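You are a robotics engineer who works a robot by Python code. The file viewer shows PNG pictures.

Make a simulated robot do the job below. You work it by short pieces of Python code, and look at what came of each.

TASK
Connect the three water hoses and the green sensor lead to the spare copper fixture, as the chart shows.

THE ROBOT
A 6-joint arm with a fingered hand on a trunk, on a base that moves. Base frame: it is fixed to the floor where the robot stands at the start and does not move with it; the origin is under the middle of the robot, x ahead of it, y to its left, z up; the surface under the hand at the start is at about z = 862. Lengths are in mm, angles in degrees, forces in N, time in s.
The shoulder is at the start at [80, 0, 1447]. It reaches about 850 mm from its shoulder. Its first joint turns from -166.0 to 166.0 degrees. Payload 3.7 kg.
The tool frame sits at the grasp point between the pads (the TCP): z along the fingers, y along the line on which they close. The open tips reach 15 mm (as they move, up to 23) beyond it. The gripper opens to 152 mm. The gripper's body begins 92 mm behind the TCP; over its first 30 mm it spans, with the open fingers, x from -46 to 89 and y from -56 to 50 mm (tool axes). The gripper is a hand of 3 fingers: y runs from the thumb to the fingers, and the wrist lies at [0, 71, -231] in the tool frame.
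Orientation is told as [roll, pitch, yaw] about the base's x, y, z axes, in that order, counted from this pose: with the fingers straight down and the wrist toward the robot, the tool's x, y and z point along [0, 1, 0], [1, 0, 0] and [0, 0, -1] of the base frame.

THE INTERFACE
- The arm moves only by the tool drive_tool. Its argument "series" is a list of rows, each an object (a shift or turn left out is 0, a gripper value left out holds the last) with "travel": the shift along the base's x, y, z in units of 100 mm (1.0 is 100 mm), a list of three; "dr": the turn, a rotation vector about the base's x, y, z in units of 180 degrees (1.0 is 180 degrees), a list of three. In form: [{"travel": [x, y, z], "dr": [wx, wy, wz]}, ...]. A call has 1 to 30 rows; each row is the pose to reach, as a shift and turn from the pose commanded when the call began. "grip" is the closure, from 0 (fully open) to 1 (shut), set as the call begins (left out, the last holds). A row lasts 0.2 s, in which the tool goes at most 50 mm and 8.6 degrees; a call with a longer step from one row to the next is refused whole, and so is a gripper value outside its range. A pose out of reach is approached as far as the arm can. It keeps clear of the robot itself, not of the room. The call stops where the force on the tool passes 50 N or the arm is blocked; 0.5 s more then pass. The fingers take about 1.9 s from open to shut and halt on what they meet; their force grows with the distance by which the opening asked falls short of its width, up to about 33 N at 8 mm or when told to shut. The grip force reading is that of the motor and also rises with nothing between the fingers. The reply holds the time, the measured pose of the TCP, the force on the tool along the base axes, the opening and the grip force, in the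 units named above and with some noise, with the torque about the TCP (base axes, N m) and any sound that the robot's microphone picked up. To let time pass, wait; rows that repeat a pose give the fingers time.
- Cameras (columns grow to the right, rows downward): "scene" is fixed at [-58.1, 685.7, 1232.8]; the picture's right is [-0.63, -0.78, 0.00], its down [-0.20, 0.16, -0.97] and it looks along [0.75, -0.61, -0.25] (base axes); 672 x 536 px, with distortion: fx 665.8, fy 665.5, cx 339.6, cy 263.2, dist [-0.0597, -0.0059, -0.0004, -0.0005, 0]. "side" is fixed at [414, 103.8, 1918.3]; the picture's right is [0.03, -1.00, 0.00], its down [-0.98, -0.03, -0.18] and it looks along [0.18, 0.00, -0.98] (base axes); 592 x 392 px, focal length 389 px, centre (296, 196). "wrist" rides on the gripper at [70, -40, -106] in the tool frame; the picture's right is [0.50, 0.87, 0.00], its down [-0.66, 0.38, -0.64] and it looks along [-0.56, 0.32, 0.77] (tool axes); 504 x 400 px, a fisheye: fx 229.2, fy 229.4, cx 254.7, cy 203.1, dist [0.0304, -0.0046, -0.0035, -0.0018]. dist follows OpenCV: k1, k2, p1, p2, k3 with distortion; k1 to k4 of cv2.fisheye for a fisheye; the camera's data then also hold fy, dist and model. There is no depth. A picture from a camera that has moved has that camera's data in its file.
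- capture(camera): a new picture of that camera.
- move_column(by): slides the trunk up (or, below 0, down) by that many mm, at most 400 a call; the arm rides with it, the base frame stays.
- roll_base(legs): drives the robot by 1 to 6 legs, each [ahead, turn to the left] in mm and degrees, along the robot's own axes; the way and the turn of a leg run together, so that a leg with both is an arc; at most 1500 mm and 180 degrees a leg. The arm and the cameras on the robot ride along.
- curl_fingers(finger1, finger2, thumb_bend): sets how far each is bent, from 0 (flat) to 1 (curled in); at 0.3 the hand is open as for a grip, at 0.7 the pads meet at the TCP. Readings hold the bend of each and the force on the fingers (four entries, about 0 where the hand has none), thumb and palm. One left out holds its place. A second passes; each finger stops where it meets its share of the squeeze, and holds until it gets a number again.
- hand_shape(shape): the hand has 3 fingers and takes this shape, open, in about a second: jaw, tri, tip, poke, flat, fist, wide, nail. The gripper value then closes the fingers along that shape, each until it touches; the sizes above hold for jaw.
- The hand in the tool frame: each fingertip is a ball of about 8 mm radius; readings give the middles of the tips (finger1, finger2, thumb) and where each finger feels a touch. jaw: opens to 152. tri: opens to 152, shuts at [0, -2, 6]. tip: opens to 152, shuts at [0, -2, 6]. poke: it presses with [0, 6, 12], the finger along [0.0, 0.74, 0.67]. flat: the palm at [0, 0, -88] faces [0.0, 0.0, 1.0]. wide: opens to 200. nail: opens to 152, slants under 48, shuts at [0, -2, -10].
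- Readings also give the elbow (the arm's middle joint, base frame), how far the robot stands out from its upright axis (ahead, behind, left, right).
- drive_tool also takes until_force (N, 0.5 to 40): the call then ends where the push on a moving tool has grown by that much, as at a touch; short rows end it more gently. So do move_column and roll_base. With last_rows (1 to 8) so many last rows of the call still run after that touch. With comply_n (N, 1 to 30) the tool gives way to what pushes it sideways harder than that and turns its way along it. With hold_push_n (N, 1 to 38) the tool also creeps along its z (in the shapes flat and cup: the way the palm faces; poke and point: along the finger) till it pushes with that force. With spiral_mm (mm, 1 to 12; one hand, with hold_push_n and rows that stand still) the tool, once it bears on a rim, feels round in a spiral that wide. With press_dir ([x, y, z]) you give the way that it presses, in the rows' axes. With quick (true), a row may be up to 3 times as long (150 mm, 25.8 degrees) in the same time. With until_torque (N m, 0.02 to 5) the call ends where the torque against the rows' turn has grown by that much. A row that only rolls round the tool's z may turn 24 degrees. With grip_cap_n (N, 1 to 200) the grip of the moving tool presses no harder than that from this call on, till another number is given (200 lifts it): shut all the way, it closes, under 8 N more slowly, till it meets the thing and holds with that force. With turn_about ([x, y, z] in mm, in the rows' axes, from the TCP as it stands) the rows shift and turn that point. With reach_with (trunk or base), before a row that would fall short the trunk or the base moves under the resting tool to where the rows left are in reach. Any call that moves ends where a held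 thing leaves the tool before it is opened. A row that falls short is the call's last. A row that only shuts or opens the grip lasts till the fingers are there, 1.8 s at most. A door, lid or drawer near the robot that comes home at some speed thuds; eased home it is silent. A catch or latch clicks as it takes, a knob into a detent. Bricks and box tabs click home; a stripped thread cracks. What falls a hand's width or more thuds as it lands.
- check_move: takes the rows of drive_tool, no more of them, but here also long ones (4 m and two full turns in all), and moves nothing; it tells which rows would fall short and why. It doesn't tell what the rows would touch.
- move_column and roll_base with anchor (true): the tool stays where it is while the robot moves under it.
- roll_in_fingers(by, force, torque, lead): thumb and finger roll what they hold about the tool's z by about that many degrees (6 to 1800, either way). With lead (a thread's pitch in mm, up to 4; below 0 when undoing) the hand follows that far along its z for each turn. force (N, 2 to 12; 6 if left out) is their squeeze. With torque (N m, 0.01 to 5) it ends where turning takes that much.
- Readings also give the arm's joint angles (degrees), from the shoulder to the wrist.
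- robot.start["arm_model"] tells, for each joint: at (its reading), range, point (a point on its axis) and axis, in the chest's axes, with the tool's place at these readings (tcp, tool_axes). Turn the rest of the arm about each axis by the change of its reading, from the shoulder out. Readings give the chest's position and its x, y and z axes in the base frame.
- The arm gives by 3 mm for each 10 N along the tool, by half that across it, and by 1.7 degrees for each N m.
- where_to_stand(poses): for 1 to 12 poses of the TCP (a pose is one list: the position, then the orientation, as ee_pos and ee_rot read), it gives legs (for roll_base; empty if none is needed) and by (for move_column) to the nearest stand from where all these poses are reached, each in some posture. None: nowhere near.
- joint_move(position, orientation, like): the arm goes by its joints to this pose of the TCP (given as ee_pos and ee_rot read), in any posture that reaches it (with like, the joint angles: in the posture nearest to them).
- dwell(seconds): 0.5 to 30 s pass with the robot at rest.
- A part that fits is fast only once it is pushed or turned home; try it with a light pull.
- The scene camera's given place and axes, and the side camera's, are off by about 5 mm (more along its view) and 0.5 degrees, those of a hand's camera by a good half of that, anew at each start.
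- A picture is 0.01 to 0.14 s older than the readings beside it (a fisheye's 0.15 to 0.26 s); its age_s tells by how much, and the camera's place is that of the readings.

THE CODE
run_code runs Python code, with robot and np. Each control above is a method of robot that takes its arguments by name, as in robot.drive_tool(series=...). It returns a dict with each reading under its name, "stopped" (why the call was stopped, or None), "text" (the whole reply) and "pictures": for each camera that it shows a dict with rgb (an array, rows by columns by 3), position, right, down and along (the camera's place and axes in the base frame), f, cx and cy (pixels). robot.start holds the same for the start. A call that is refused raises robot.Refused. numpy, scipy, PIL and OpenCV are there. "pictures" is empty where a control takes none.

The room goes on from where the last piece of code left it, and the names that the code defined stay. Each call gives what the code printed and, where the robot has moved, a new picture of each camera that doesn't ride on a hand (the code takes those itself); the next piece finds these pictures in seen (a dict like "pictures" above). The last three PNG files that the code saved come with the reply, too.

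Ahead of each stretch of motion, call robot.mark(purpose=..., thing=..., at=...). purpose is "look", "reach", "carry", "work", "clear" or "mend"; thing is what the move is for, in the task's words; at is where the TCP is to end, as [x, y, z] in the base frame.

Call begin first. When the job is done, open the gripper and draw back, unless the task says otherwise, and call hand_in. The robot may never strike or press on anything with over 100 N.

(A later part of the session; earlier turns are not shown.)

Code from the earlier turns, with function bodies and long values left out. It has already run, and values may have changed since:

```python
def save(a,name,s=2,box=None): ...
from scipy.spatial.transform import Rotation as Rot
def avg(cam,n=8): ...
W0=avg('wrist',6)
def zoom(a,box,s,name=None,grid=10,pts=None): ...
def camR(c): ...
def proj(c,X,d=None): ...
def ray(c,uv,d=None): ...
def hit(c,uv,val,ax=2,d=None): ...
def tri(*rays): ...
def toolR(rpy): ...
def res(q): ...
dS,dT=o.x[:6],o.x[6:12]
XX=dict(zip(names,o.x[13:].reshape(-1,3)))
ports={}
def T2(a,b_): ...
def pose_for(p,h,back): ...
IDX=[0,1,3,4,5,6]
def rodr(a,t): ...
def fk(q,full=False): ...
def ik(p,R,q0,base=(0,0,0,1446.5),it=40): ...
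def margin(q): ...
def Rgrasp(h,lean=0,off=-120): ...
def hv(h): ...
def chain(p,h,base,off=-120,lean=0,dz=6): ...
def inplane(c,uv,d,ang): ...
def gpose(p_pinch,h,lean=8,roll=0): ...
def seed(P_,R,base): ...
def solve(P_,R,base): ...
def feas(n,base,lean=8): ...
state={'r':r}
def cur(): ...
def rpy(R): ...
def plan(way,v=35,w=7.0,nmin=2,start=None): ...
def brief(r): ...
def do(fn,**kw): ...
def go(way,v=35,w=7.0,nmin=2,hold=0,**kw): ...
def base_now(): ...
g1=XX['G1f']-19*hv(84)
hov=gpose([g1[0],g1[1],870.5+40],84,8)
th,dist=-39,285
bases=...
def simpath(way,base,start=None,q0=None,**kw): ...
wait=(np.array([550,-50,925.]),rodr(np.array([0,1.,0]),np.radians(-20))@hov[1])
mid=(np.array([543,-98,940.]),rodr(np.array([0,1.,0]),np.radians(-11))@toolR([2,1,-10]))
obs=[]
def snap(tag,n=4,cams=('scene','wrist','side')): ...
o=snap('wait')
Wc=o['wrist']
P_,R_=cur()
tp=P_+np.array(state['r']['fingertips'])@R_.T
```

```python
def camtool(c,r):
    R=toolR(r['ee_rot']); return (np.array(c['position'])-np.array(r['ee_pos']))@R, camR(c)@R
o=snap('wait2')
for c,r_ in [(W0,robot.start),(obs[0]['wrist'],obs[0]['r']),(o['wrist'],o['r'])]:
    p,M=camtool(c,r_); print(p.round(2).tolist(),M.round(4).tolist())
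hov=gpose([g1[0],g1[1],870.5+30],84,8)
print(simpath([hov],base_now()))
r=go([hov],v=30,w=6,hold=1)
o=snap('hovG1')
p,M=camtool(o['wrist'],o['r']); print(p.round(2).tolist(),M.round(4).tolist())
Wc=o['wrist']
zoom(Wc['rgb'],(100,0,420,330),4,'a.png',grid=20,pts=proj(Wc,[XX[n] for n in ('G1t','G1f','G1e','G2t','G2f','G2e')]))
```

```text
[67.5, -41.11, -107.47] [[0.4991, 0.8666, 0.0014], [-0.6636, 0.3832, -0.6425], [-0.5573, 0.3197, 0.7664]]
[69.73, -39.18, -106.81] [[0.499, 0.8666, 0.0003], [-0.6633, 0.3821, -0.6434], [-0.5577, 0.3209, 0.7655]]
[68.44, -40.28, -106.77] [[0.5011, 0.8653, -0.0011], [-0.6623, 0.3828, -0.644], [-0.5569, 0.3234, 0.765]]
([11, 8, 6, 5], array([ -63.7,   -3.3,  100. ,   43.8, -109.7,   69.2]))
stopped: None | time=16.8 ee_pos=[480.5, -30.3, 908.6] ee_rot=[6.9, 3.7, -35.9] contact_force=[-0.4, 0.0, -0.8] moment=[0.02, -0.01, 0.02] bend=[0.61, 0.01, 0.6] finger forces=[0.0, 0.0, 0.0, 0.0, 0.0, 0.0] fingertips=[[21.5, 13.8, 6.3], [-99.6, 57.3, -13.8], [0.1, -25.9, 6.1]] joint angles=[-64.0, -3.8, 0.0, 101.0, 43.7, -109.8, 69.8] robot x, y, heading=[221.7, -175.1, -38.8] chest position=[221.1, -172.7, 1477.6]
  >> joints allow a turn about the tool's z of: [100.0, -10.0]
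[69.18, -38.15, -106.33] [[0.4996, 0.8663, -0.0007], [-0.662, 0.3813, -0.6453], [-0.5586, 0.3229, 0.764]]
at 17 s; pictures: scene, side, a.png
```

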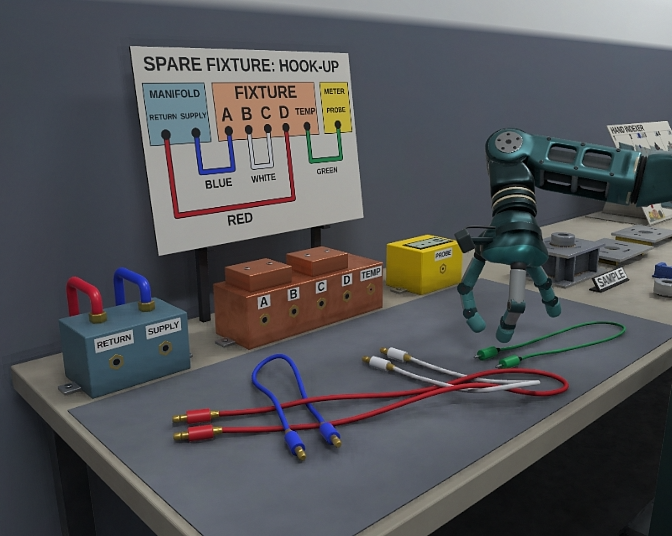

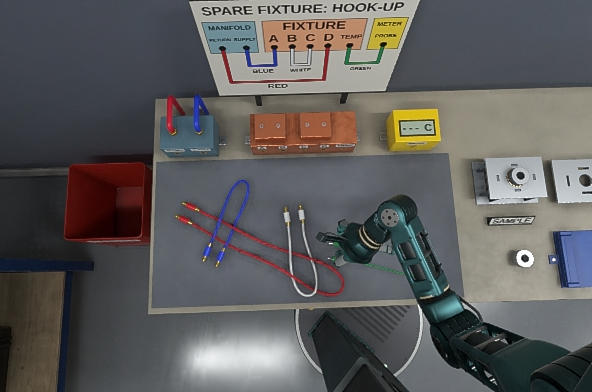

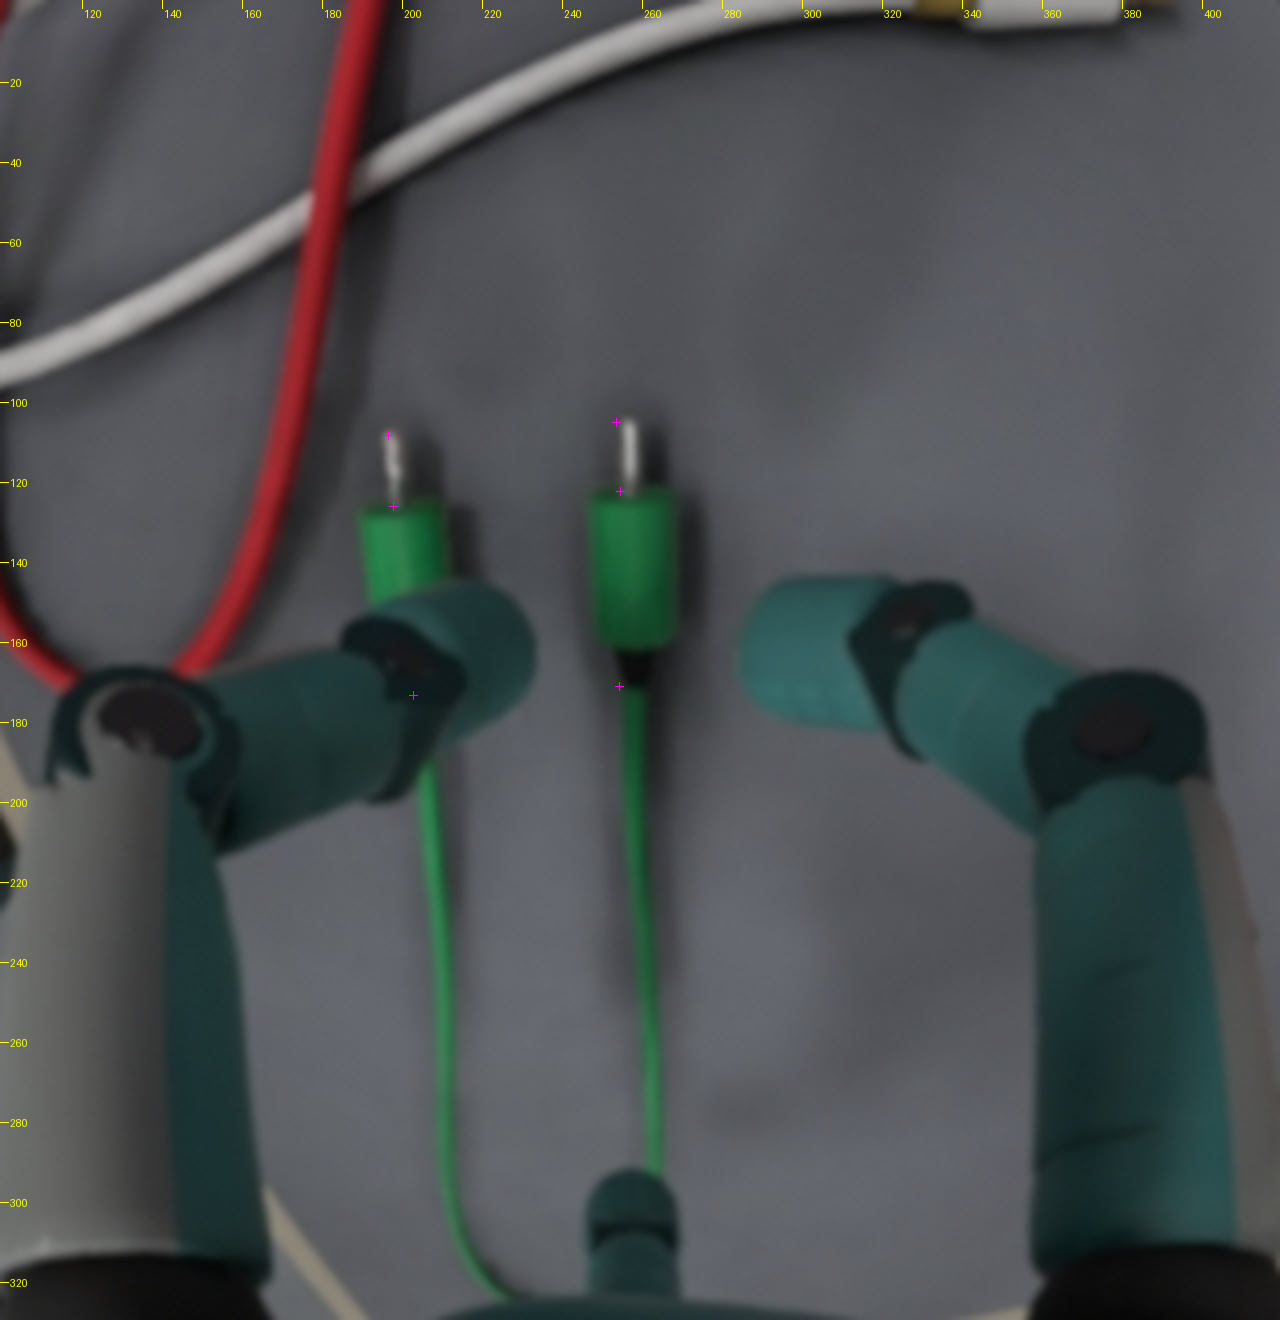

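```python
CT=[camtool(W0,robot.start)]+[camtool(o_['wrist'],o_['r']) for o_ in obs]
def ctmean():
    return np.mean([c[0] for c in CT],0),Rot.from_matrix([c[1] for c in CT]).mean().as_matrix()
def tcp_cam(c):
    p,M=ctmean(); R=Rot.from_matrix(camR(c).T@M).as_matrix(); return np.array(c['position'])-R@p,R
def sync():
    c=robot.capture(camera='wrist')['pictures']['wrist']; CT.append(camtool(c,state['r'])); state['pose']=tcp_cam(c); return state['pose']
def cur(): return state['pose']
def do(fn,**kw):
    r=getattr(robot,fn)(**kw); state['r']=r; brief(r); P_,R_=sync(); print('  tcp',P_.round(1),rpy(R_).round(1)); return r
state['pose']=tcp_cam(o['wrist']); print(state['pose'][0],rpy(state['pose'][1]),hov[0])
tgt=gpose([g1[0],g1[1],870.5],84,8)
def line_rows(P0,Rc,P1,R1,steps):
    d=np.array(P1)-P0; L=np.linalg.norm(d); rv=Rot.from_matrix(R1@Rc.T).as_rotvec(); out=[]
    for s in steps: out.append({'travel':(d*s/L/100).tolist(),'dr':(rv*min(1,s/L*1.5)/np.pi).tolist()})
    return out
def descend(tgt,over=3,slow=4,uf=2.5,back=None):
    P0,Rc=cur(); P1,R1=tgt; d=P1-P0; H=-d[2]; rv=Rot.from_matrix(R1@Rc.T).as_rotvec()
    zs=list(np.linspace(0,H-slow,max(2,int(np.ceil((H-slow)/5))+1))[1:])+list(np.arange(H-slow+1,H+over+.01,1.0))
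    rows=[]
    for z in zs:
        f=min(1,z/max(H-18,5)); rows.append({'travel':[d[0]*f/100,d[1]*f/100,-z/100],'dr':(rv*f/np.pi).tolist()})
    kw={}
    if back is not None:
        rows.append({'travel':[rows[-1]['travel'][0],rows[-1]['travel'][1],rows[-1]['travel'][2]+back/100],'dr':rows[-1]['dr']}); kw['last_rows']=1
    return do('drive_tool',series=rows,until_force=uf,**kw)
r=descend(tgt,over=3,slow=4)
o=snap('atG1')
zoom(o['wrist']['rgb'],(130,40,390,330),4,'a.png',grid=20)
zoom(o['scene']['rgb'],(440,290,600,390),8,'b.png')
```

```text
[482.1 -31.  908.2] [  6.8   3.6 -35.9] [482.1 -32.3 907.1]
stopped: stopped in row 13: the force on the tool changed by as much as was asked; the commanded pose now lies on the row's line, as far along as the tool got | time=19.9 ee_pos=[482.0, -33.7, 876.6] ee_rot=[7.1, 4.0, -35.4] contact_force=[-0.6, 0.5, 2.0] moment=[0.0, -0.02, 0.01] bend=[0.61, 0.0, 0.6] finger forces=[2.0, 0.0, 0.0, 0.0, 0.1, 0.0] fingertips=[[21.7, 12.5, 5.7], [-99.6, 57.3, -13.8], [0.1, -25.9, 6.1]] joint angles=[-63.1, -3.1, 0.0, 93.2, 42.4, -105.5, 63.7] robot x, y, heading=[221.7, -175.1, -38.8] chest position=[220.7, -173.0, 1477.6]
  >> touch: [[17.8, 15.9, 16.5], -, -]
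  >> joints allow a turn about the tool's z of: [100.0, -20.0]
  >> stopped in row 13: the force on the tool changed by as much as was asked; the commanded pose now lies on the row's line, as far along as the tool got
  tcp [482.5 -33.9 876.8] [  7.1   4.  -35.4]
at 20 s; pictures: scene, side, a.png, b.png
```

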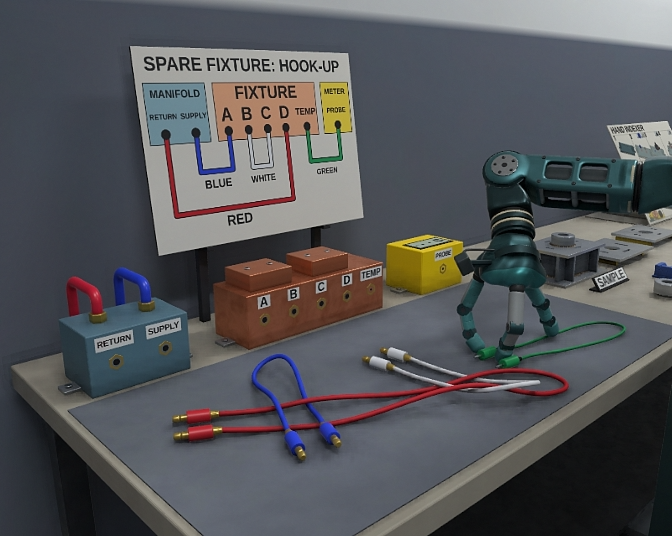

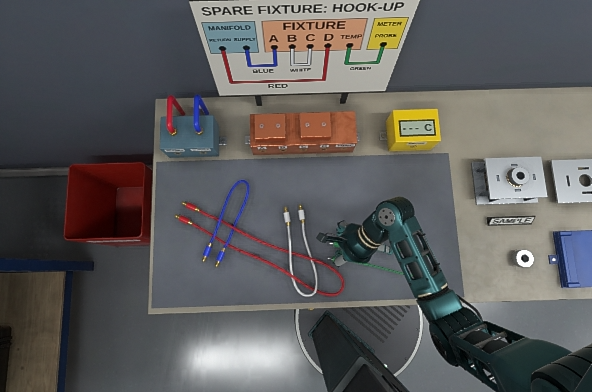

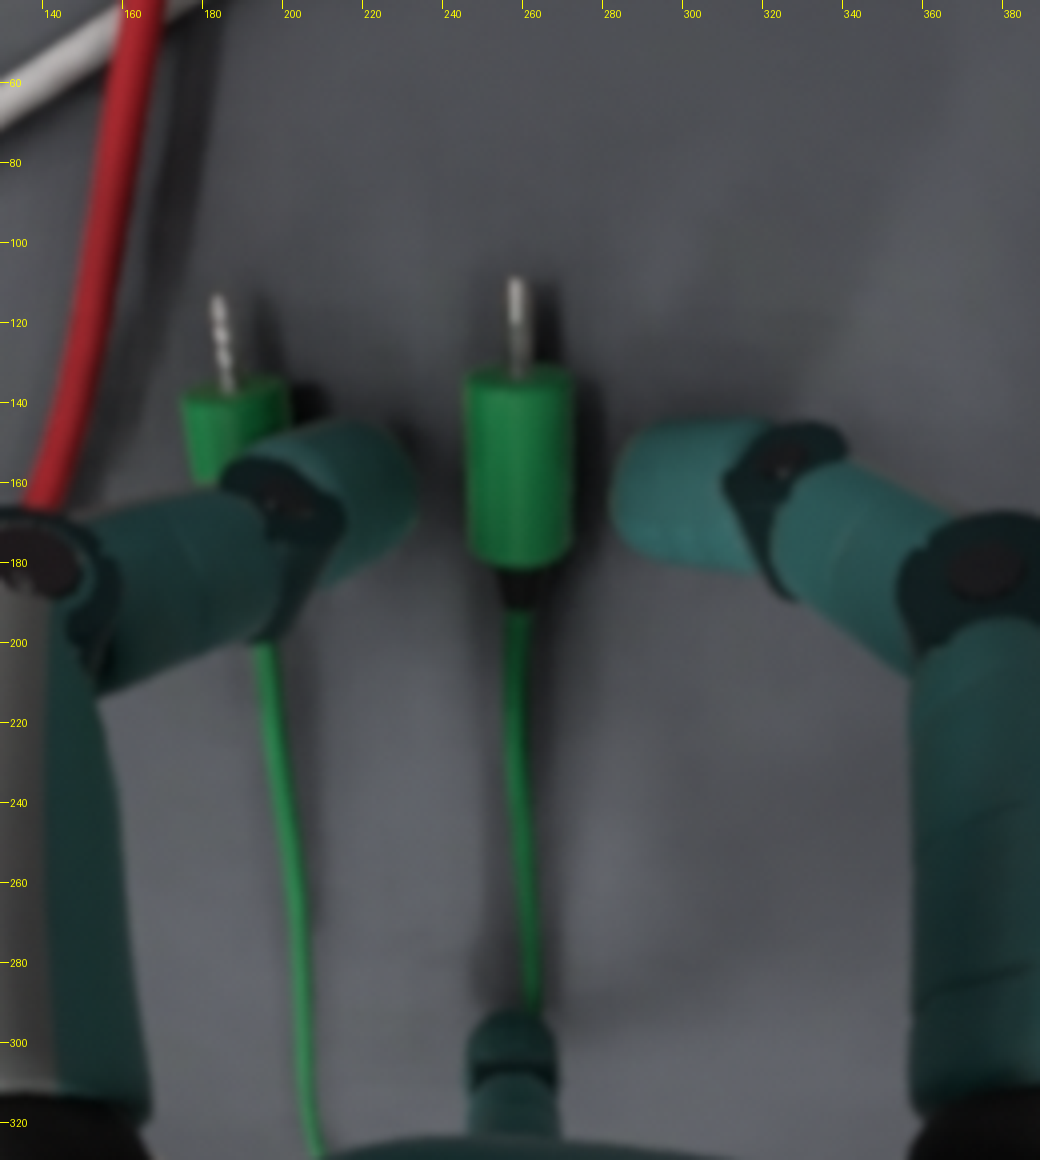

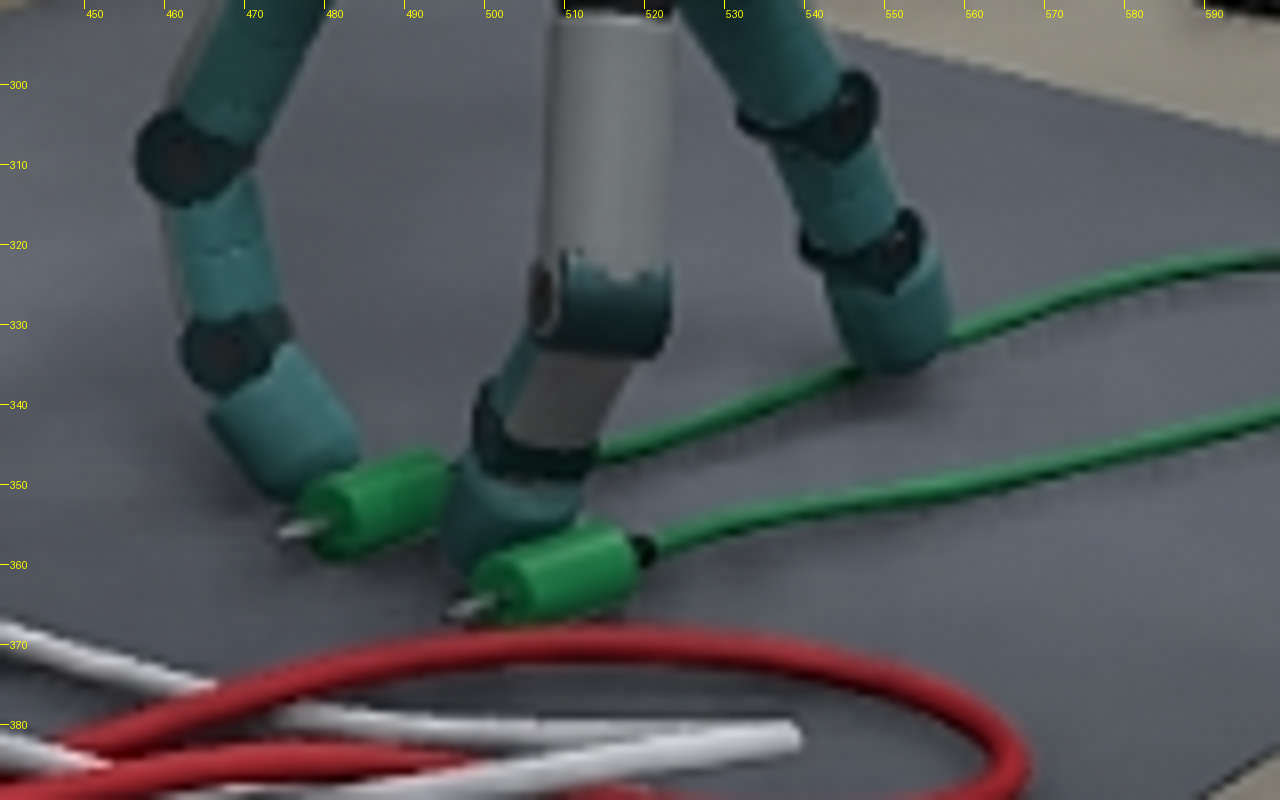

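```python
r=do('curl_fingers',finger1=0.7,thumb_bend=0.7)
print(r['grasp_force'],r['gripper_width'])
o=snap('gripG1')
zoom(o['wrist']['rgb'],(180,80,340,230),7,'a.png',grid=20)
zoom(o['scene']['rgb'],(440,290,600,390),8,'b.png')
```

```text
stopped: None | time=21.2 ee_pos=[482.7, -33.9, 879.6] ee_rot=[7.5, 4.0, -35.3] contact_force=[1.2, 2.3, 7.6] mean force=[-1.53, 0.63, 7.12] moment=[0.12, -0.17, 0.03] bend=[0.62, 0.0, 0.66] finger forces=[9.2, 0.0, 0.0, 0.0, 1.7, 0.0] fingertips=[[18.4, 10.9, 8.8], [-99.6, 57.3, -13.8], [-0.4, -8.8, 2.1]] joint angles=[-63.0, -3.3, 0.0, 93.9, 42.6, -105.7, 63.7] robot x, y, heading=[221.7, -175.1, -38.8] chest position=[219.5, -173.0, 1476.6]
  >> touch: [[15.0, 13.5, 16.8], -, [3.5, -4.0, 5.2]]
  tcp [482.2 -31.7 878. ] [  7.6   4.  -35.3]
5.9 12.8
at 22 s; pictures: scene, side, a.png, b.png
```

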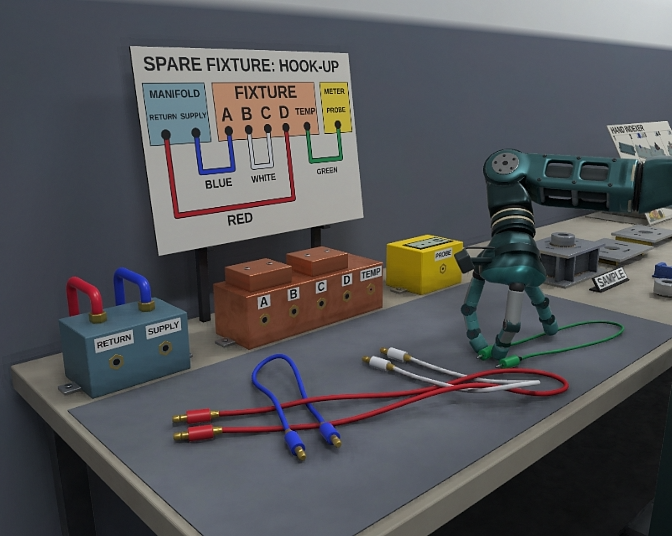

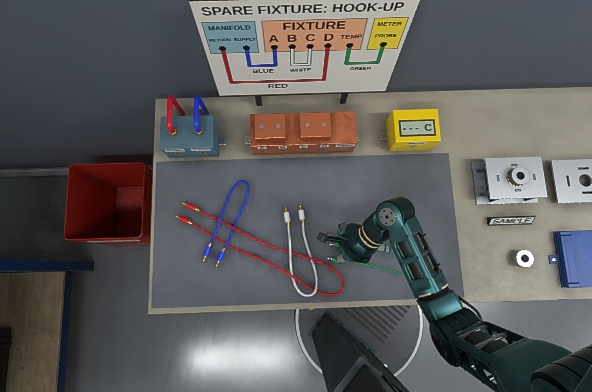

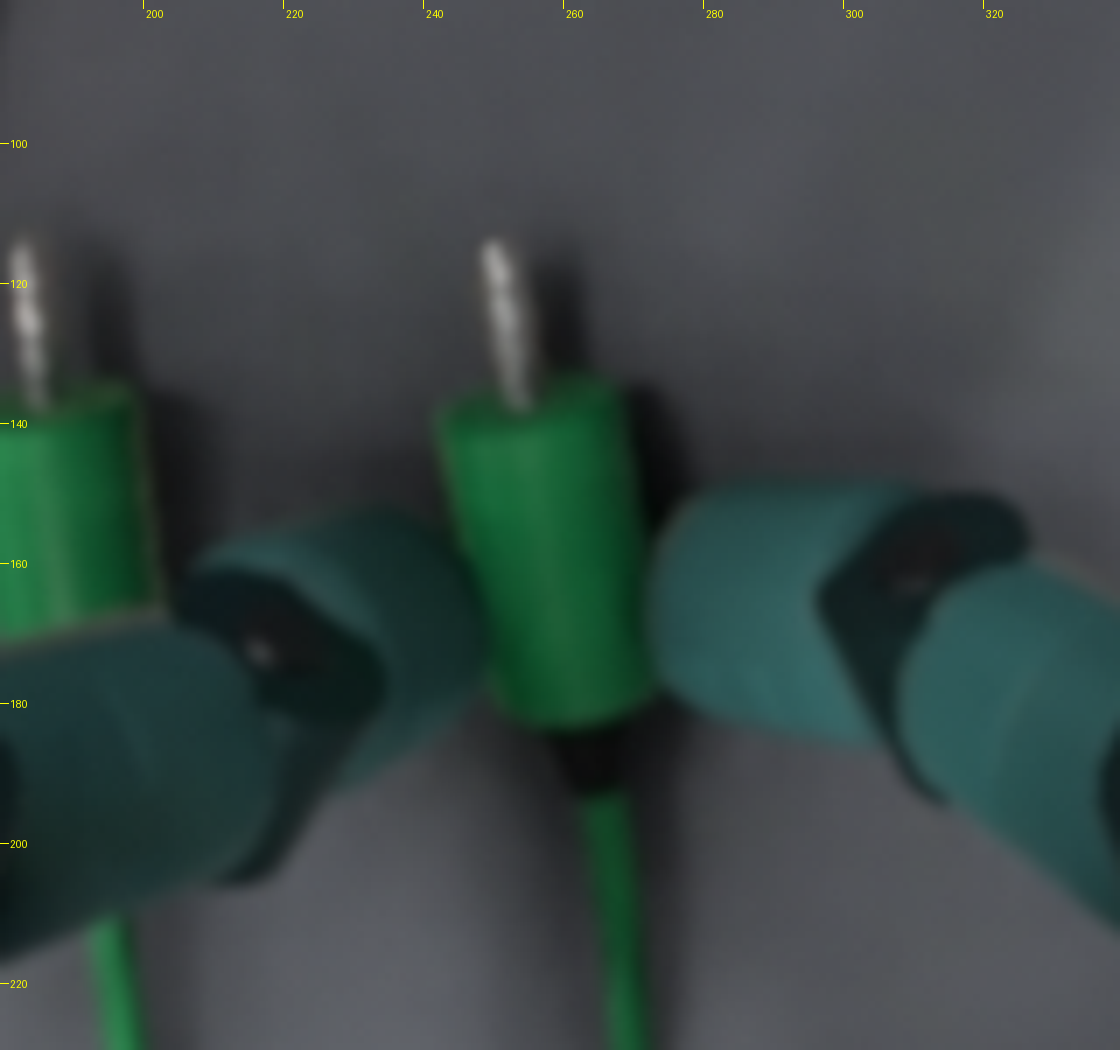

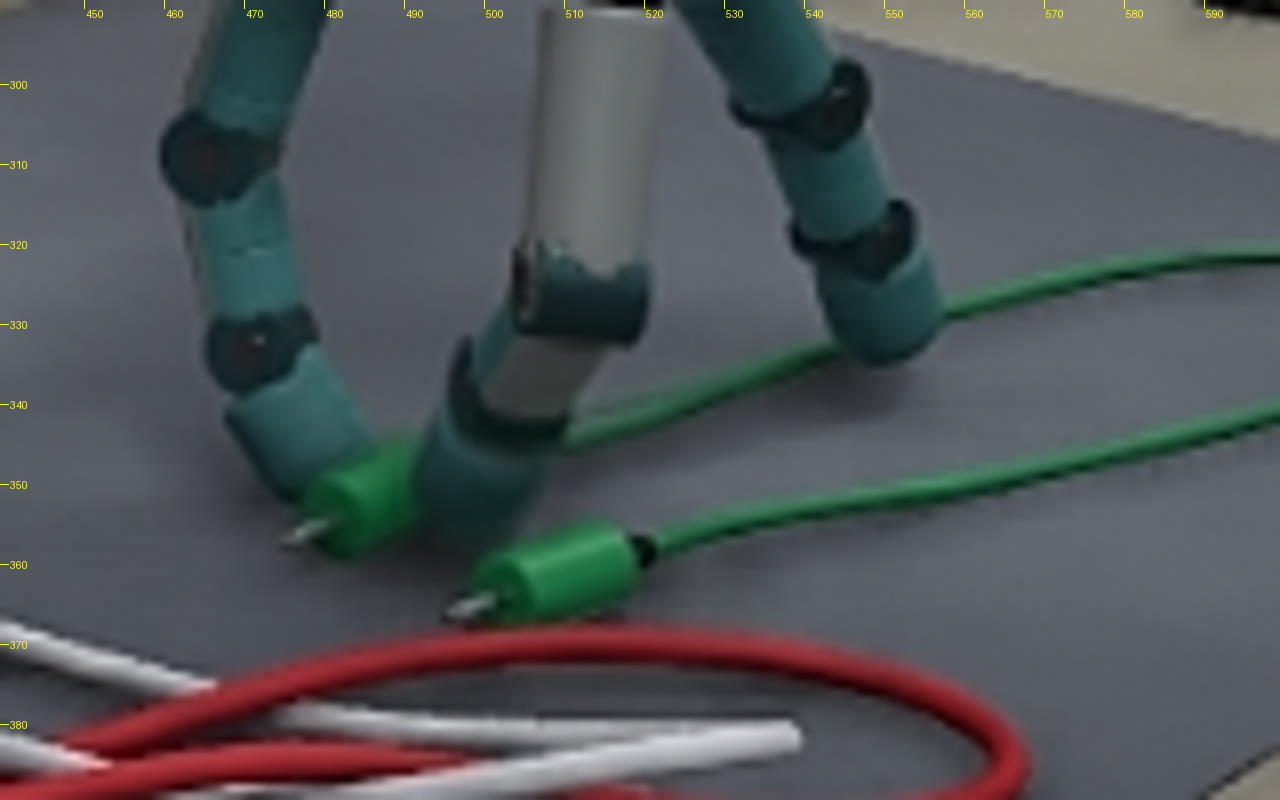

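```python
robot.mark(purpose='carry',thing='green sensor lead plug',at=[715,-216,905])
r=do('drive_tool',series=[{'travel':[0,0,z/100]} for z in (1,2,3,4,4,4)])
print(r['grasp_force'],r['gripper_width'])
o=snap('liftG1')
zoom(o['wrist']['rgb'],(180,80,340,230),7,'a.png',grid=20)
zoom(o['scene']['rgb'],(440,290,600,390),8,'b.png')
```

```text
stopped: None | time=23.4 ee_pos=[480.9, -33.5, 881.6] ee_rot=[7.1, 4.1, -35.2] contact_force=[0.7, 0.3, 2.6] mean force=[-1.66, 0.15, 4.54] moment=[0.07, 0.02, 0.01] bend=[0.61, 0.0, 0.7] finger forces=[5.2, 0.1, 0.0, 0.0, 5.2, 0.0] fingertips=[[20.4, 12.5, 10.5], [-99.6, 57.3, -13.8], [0.8, -2.7, 5.6]] joint angles=[-63.0, -3.3, 0.0, 94.5, 42.7, -106.4, 64.4] robot x, y, heading=[221.7, -175.1, -38.8] chest position=[219.4, -173.1, 1476.6]
  >> touch: [[15.4, 8.9, 11.2], -, [4.0, 0.2, 8.8]]
  >> joints allow a turn about the tool's z of: [100.0, -20.0]
  tcp [480.3 -32.9 881.8] [  7.    4.2 -35.4]
5.5 10.1
at 23 s; pictures: scene, side, a.png, b.png
```

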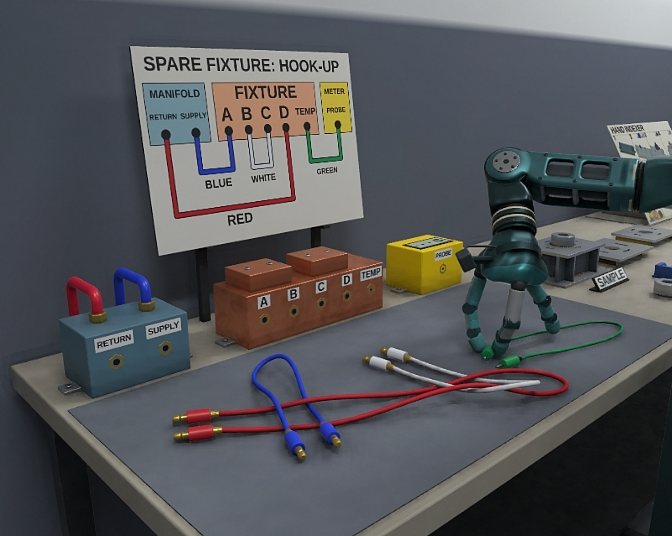

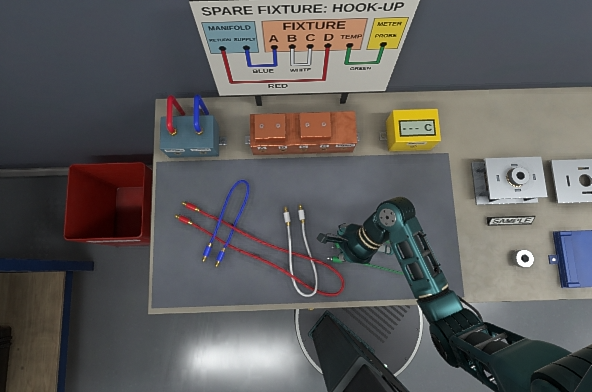

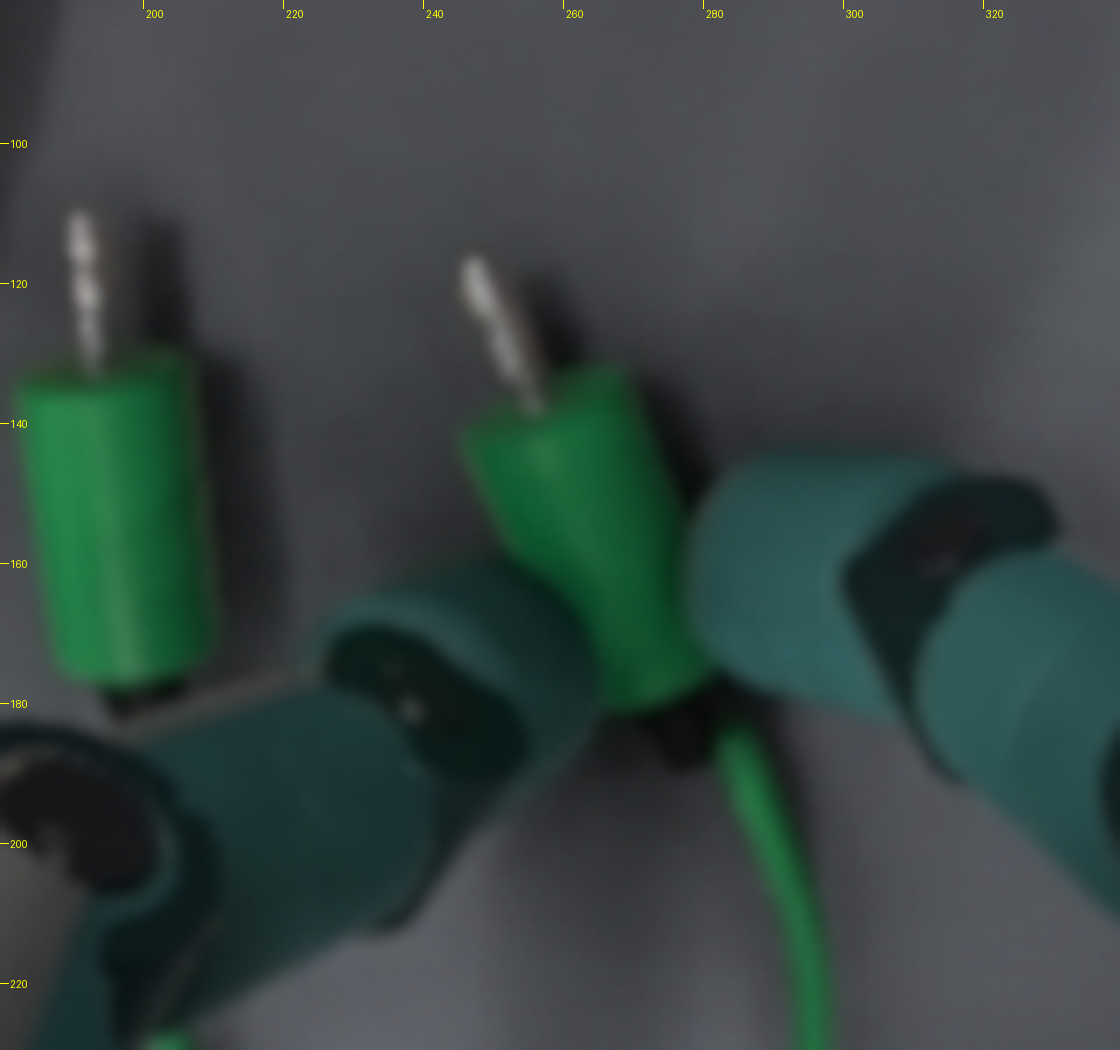

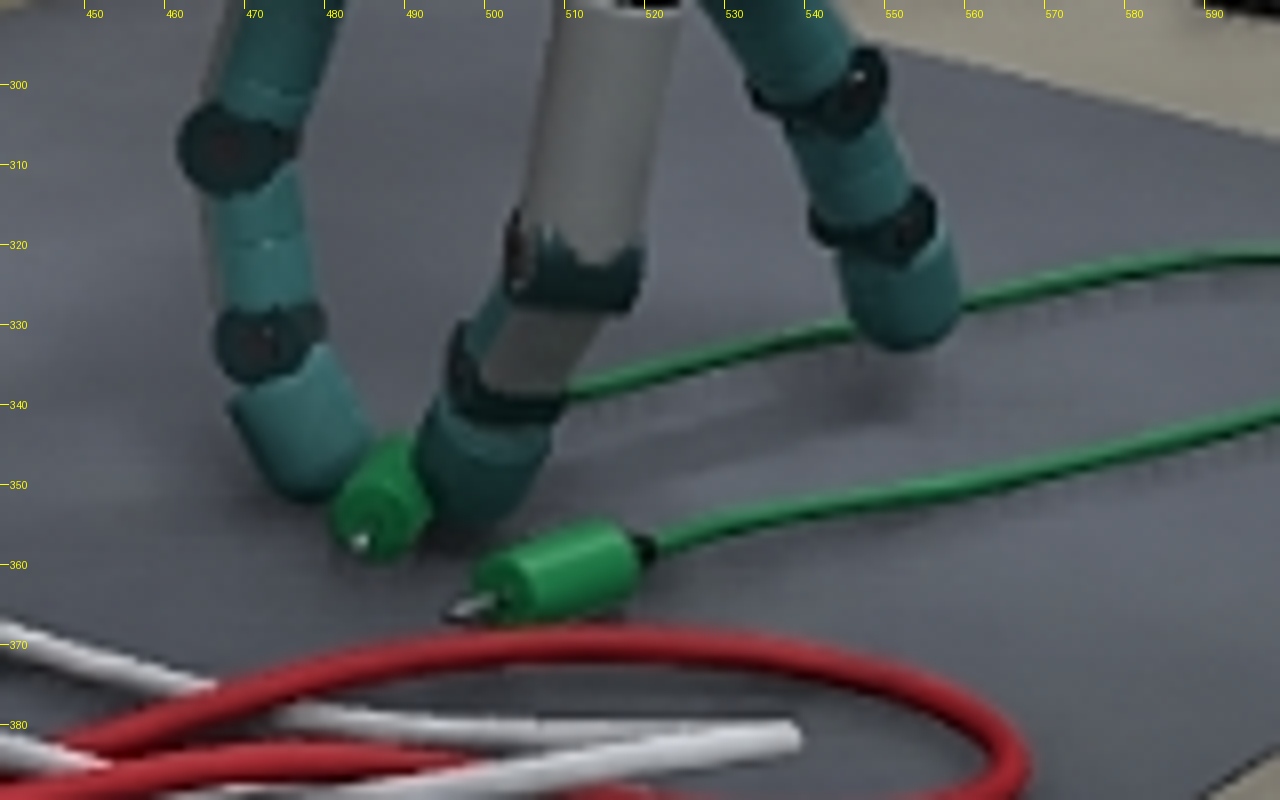

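```python
robot.mark(purpose='mend',thing='green sensor lead plug',at=[483,-32,879])
r=do('curl_fingers',finger1=0.60,thumb_bend=0.60)
import time
time.sleep(0.5)
o=snap('reopen')
zoom(o['wrist']['rgb'],(160,80,340,230),7,'a.png',grid=20)
zoom(o['scene']['rgb'],(440,290,600,390),8,'b.png')
```

```text
stopped: None | time=24.7 ee_pos=[481.1, -34.5, 882.4] ee_rot=[7.1, 4.2, -35.3] contact_force=[-1.5, -0.9, 3.4] mean force=[-1.13, -0.51, 4.06] moment=[0.02, -0.05, 0.02] bend=[0.6, 0.0, 0.64] finger forces=[3.0, 0.0, 0.0, 0.0, 0.0, 0.1] fingertips=[[22.4, 12.8, 10.9], [-99.6, 57.3, -13.8], [-0.2, -22.0, 7.6]] joint angles=[-63.0, -3.4, 0.0, 94.5, 42.6, -106.3, 64.4] robot x, y, heading=[221.7, -175.1, -38.8] chest position=[219.4, -173.3, 1476.5]
  >> touch: [[19.2, 17.1, 20.0], -, -]
  tcp [480.5 -35.  881. ] [  7.    4.1 -35.3]
at 25 s; pictures: scene, side, a.png, b.png
```

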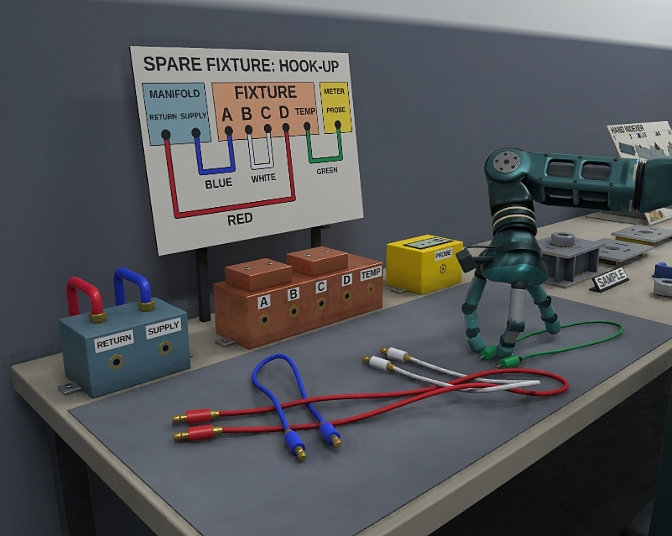

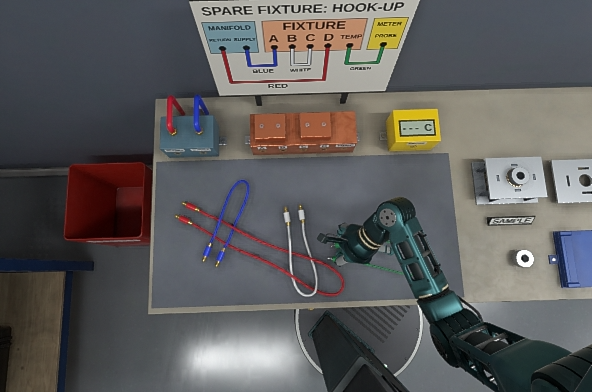

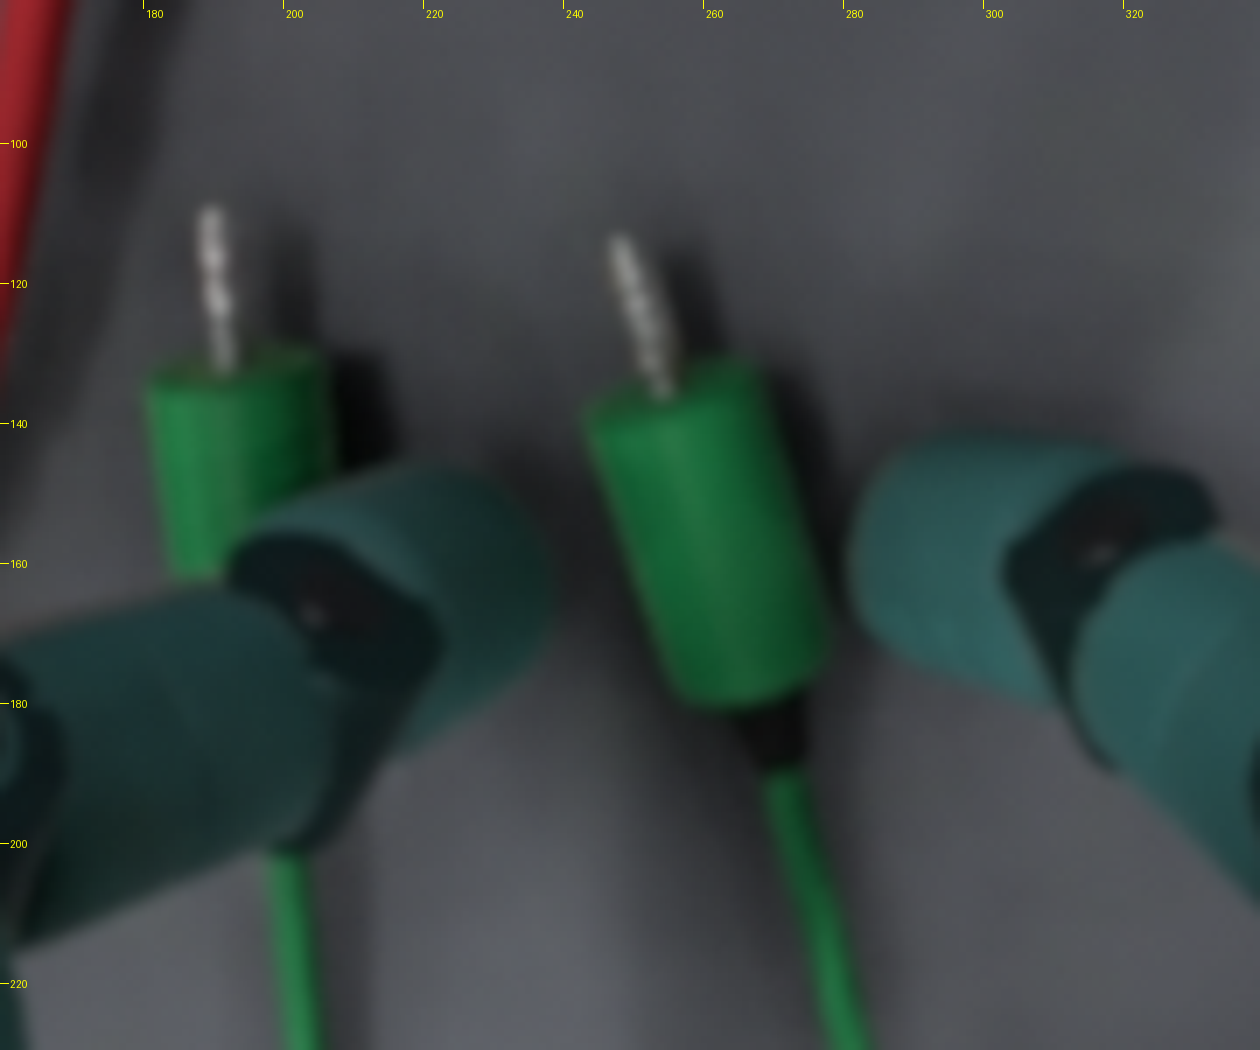

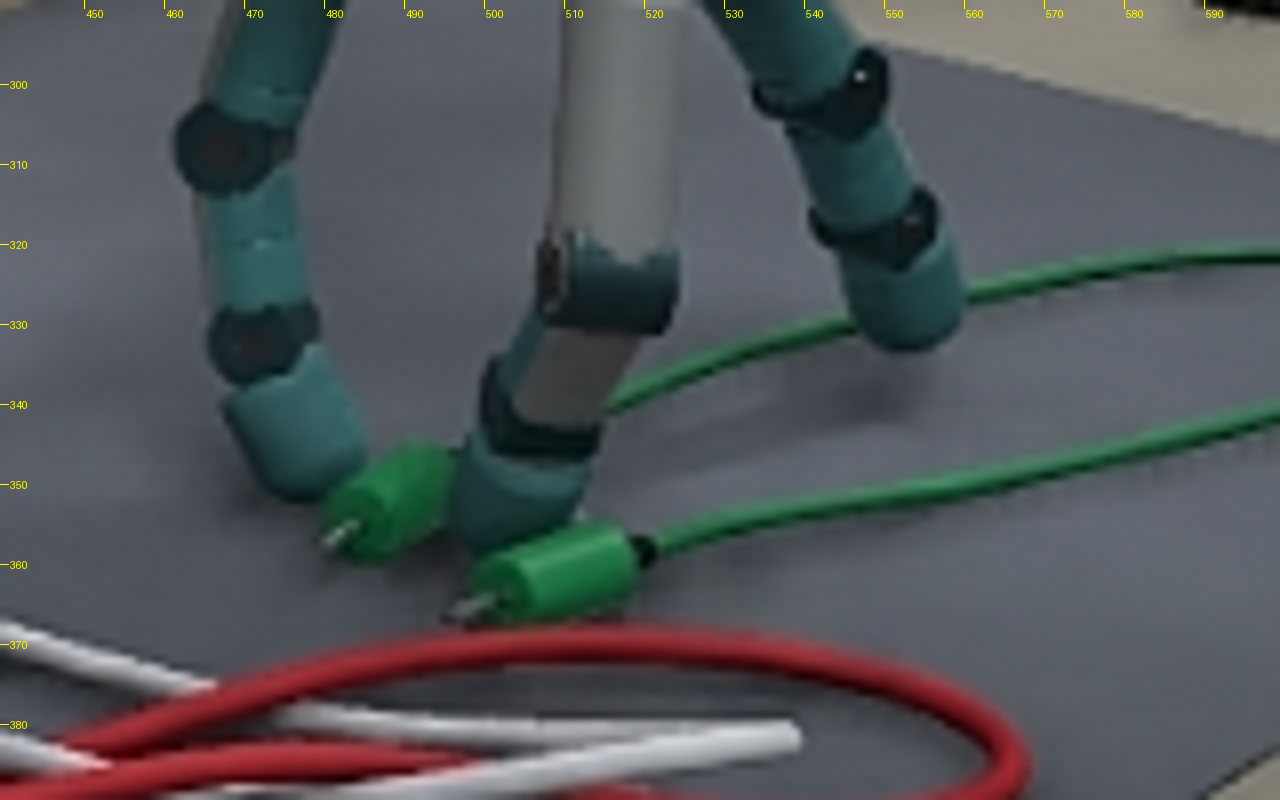

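```python
# true wrist camera: shift so that the fingers' mid-line falls on column 258
Wc=o['wrist']
dW=np.array([-1.7,0,0,0,0,0])
def wplug(Wc,tip,front,rear=None,z=869.0,L=26):
    a=hit(Wc,tip,z,d=dW);f=hit(Wc,front,z,d=dW)
    b=hit(Wc,rear,z,d=dW) if rear is not None else f
    h=np.degrees(np.arctan2(*(a-b)[[1,0]])); print('tip',a,'front',f,'rear',b,'heading',round(h,1)); return f,h
f,h=wplug(Wc,(247.8,113),(254,136),(271.2,189))
p=f-18*hv(h)
tg=gpose([p[0],p[1],870.5+6.5],h,8)
print(tg[0],simpath([tg],base_now()))
r=go([tg],v=10,w=5,hold=3)
o=snap('realign')
zoom(o['wrist']['rgb'],(160,80,340,230),7,'a.png',grid=20)
zoom(o['scene']['rgb'],(440,290,600,390),8,'b.png')
```

```text
tip [478.8   7.6 869. ] front [480.9  -6.1 869. ] rear [488.4 -41.5 869. ] heading 101.1
[486.8 -36.  883.6] ([5, 1, -1], array([ -64.1,    1.8,   89.5,   38. , -116.6,   51.6]))
stopped: None | time=26.6 ee_pos=[487.4, -33.8, 879.4] ee_rot=[7.1, 4.0, -19.6] contact_force=[-0.1, -0.1, 1.1] mean force=[0.11, -0.06, -0.15] moment=[-0.01, -0.01, -0.03] bend=[0.6, 0.0, 0.6] finger forces=[0.0, 0.0, 0.0, 0.0, 0.0, 0.1] fingertips=[[23.4, 13.3, 6.0], [-99.6, 57.3, -13.8], [0.6, -27.7, 6.6]] joint angles=[-64.4, 1.6, 0.0, 89.0, 38.3, -115.1, 52.2] robot x, y, heading=[221.7, -175.1, -38.8] chest position=[220.0, -173.1, 1476.6]
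  >> joints allow a turn about the tool's z of: [120.0, 0.0]
  tcp [488.3 -33.  882. ] [  7.1   3.8 -19.5]
at 27 s; pictures: scene, side, a.png, b.png
```

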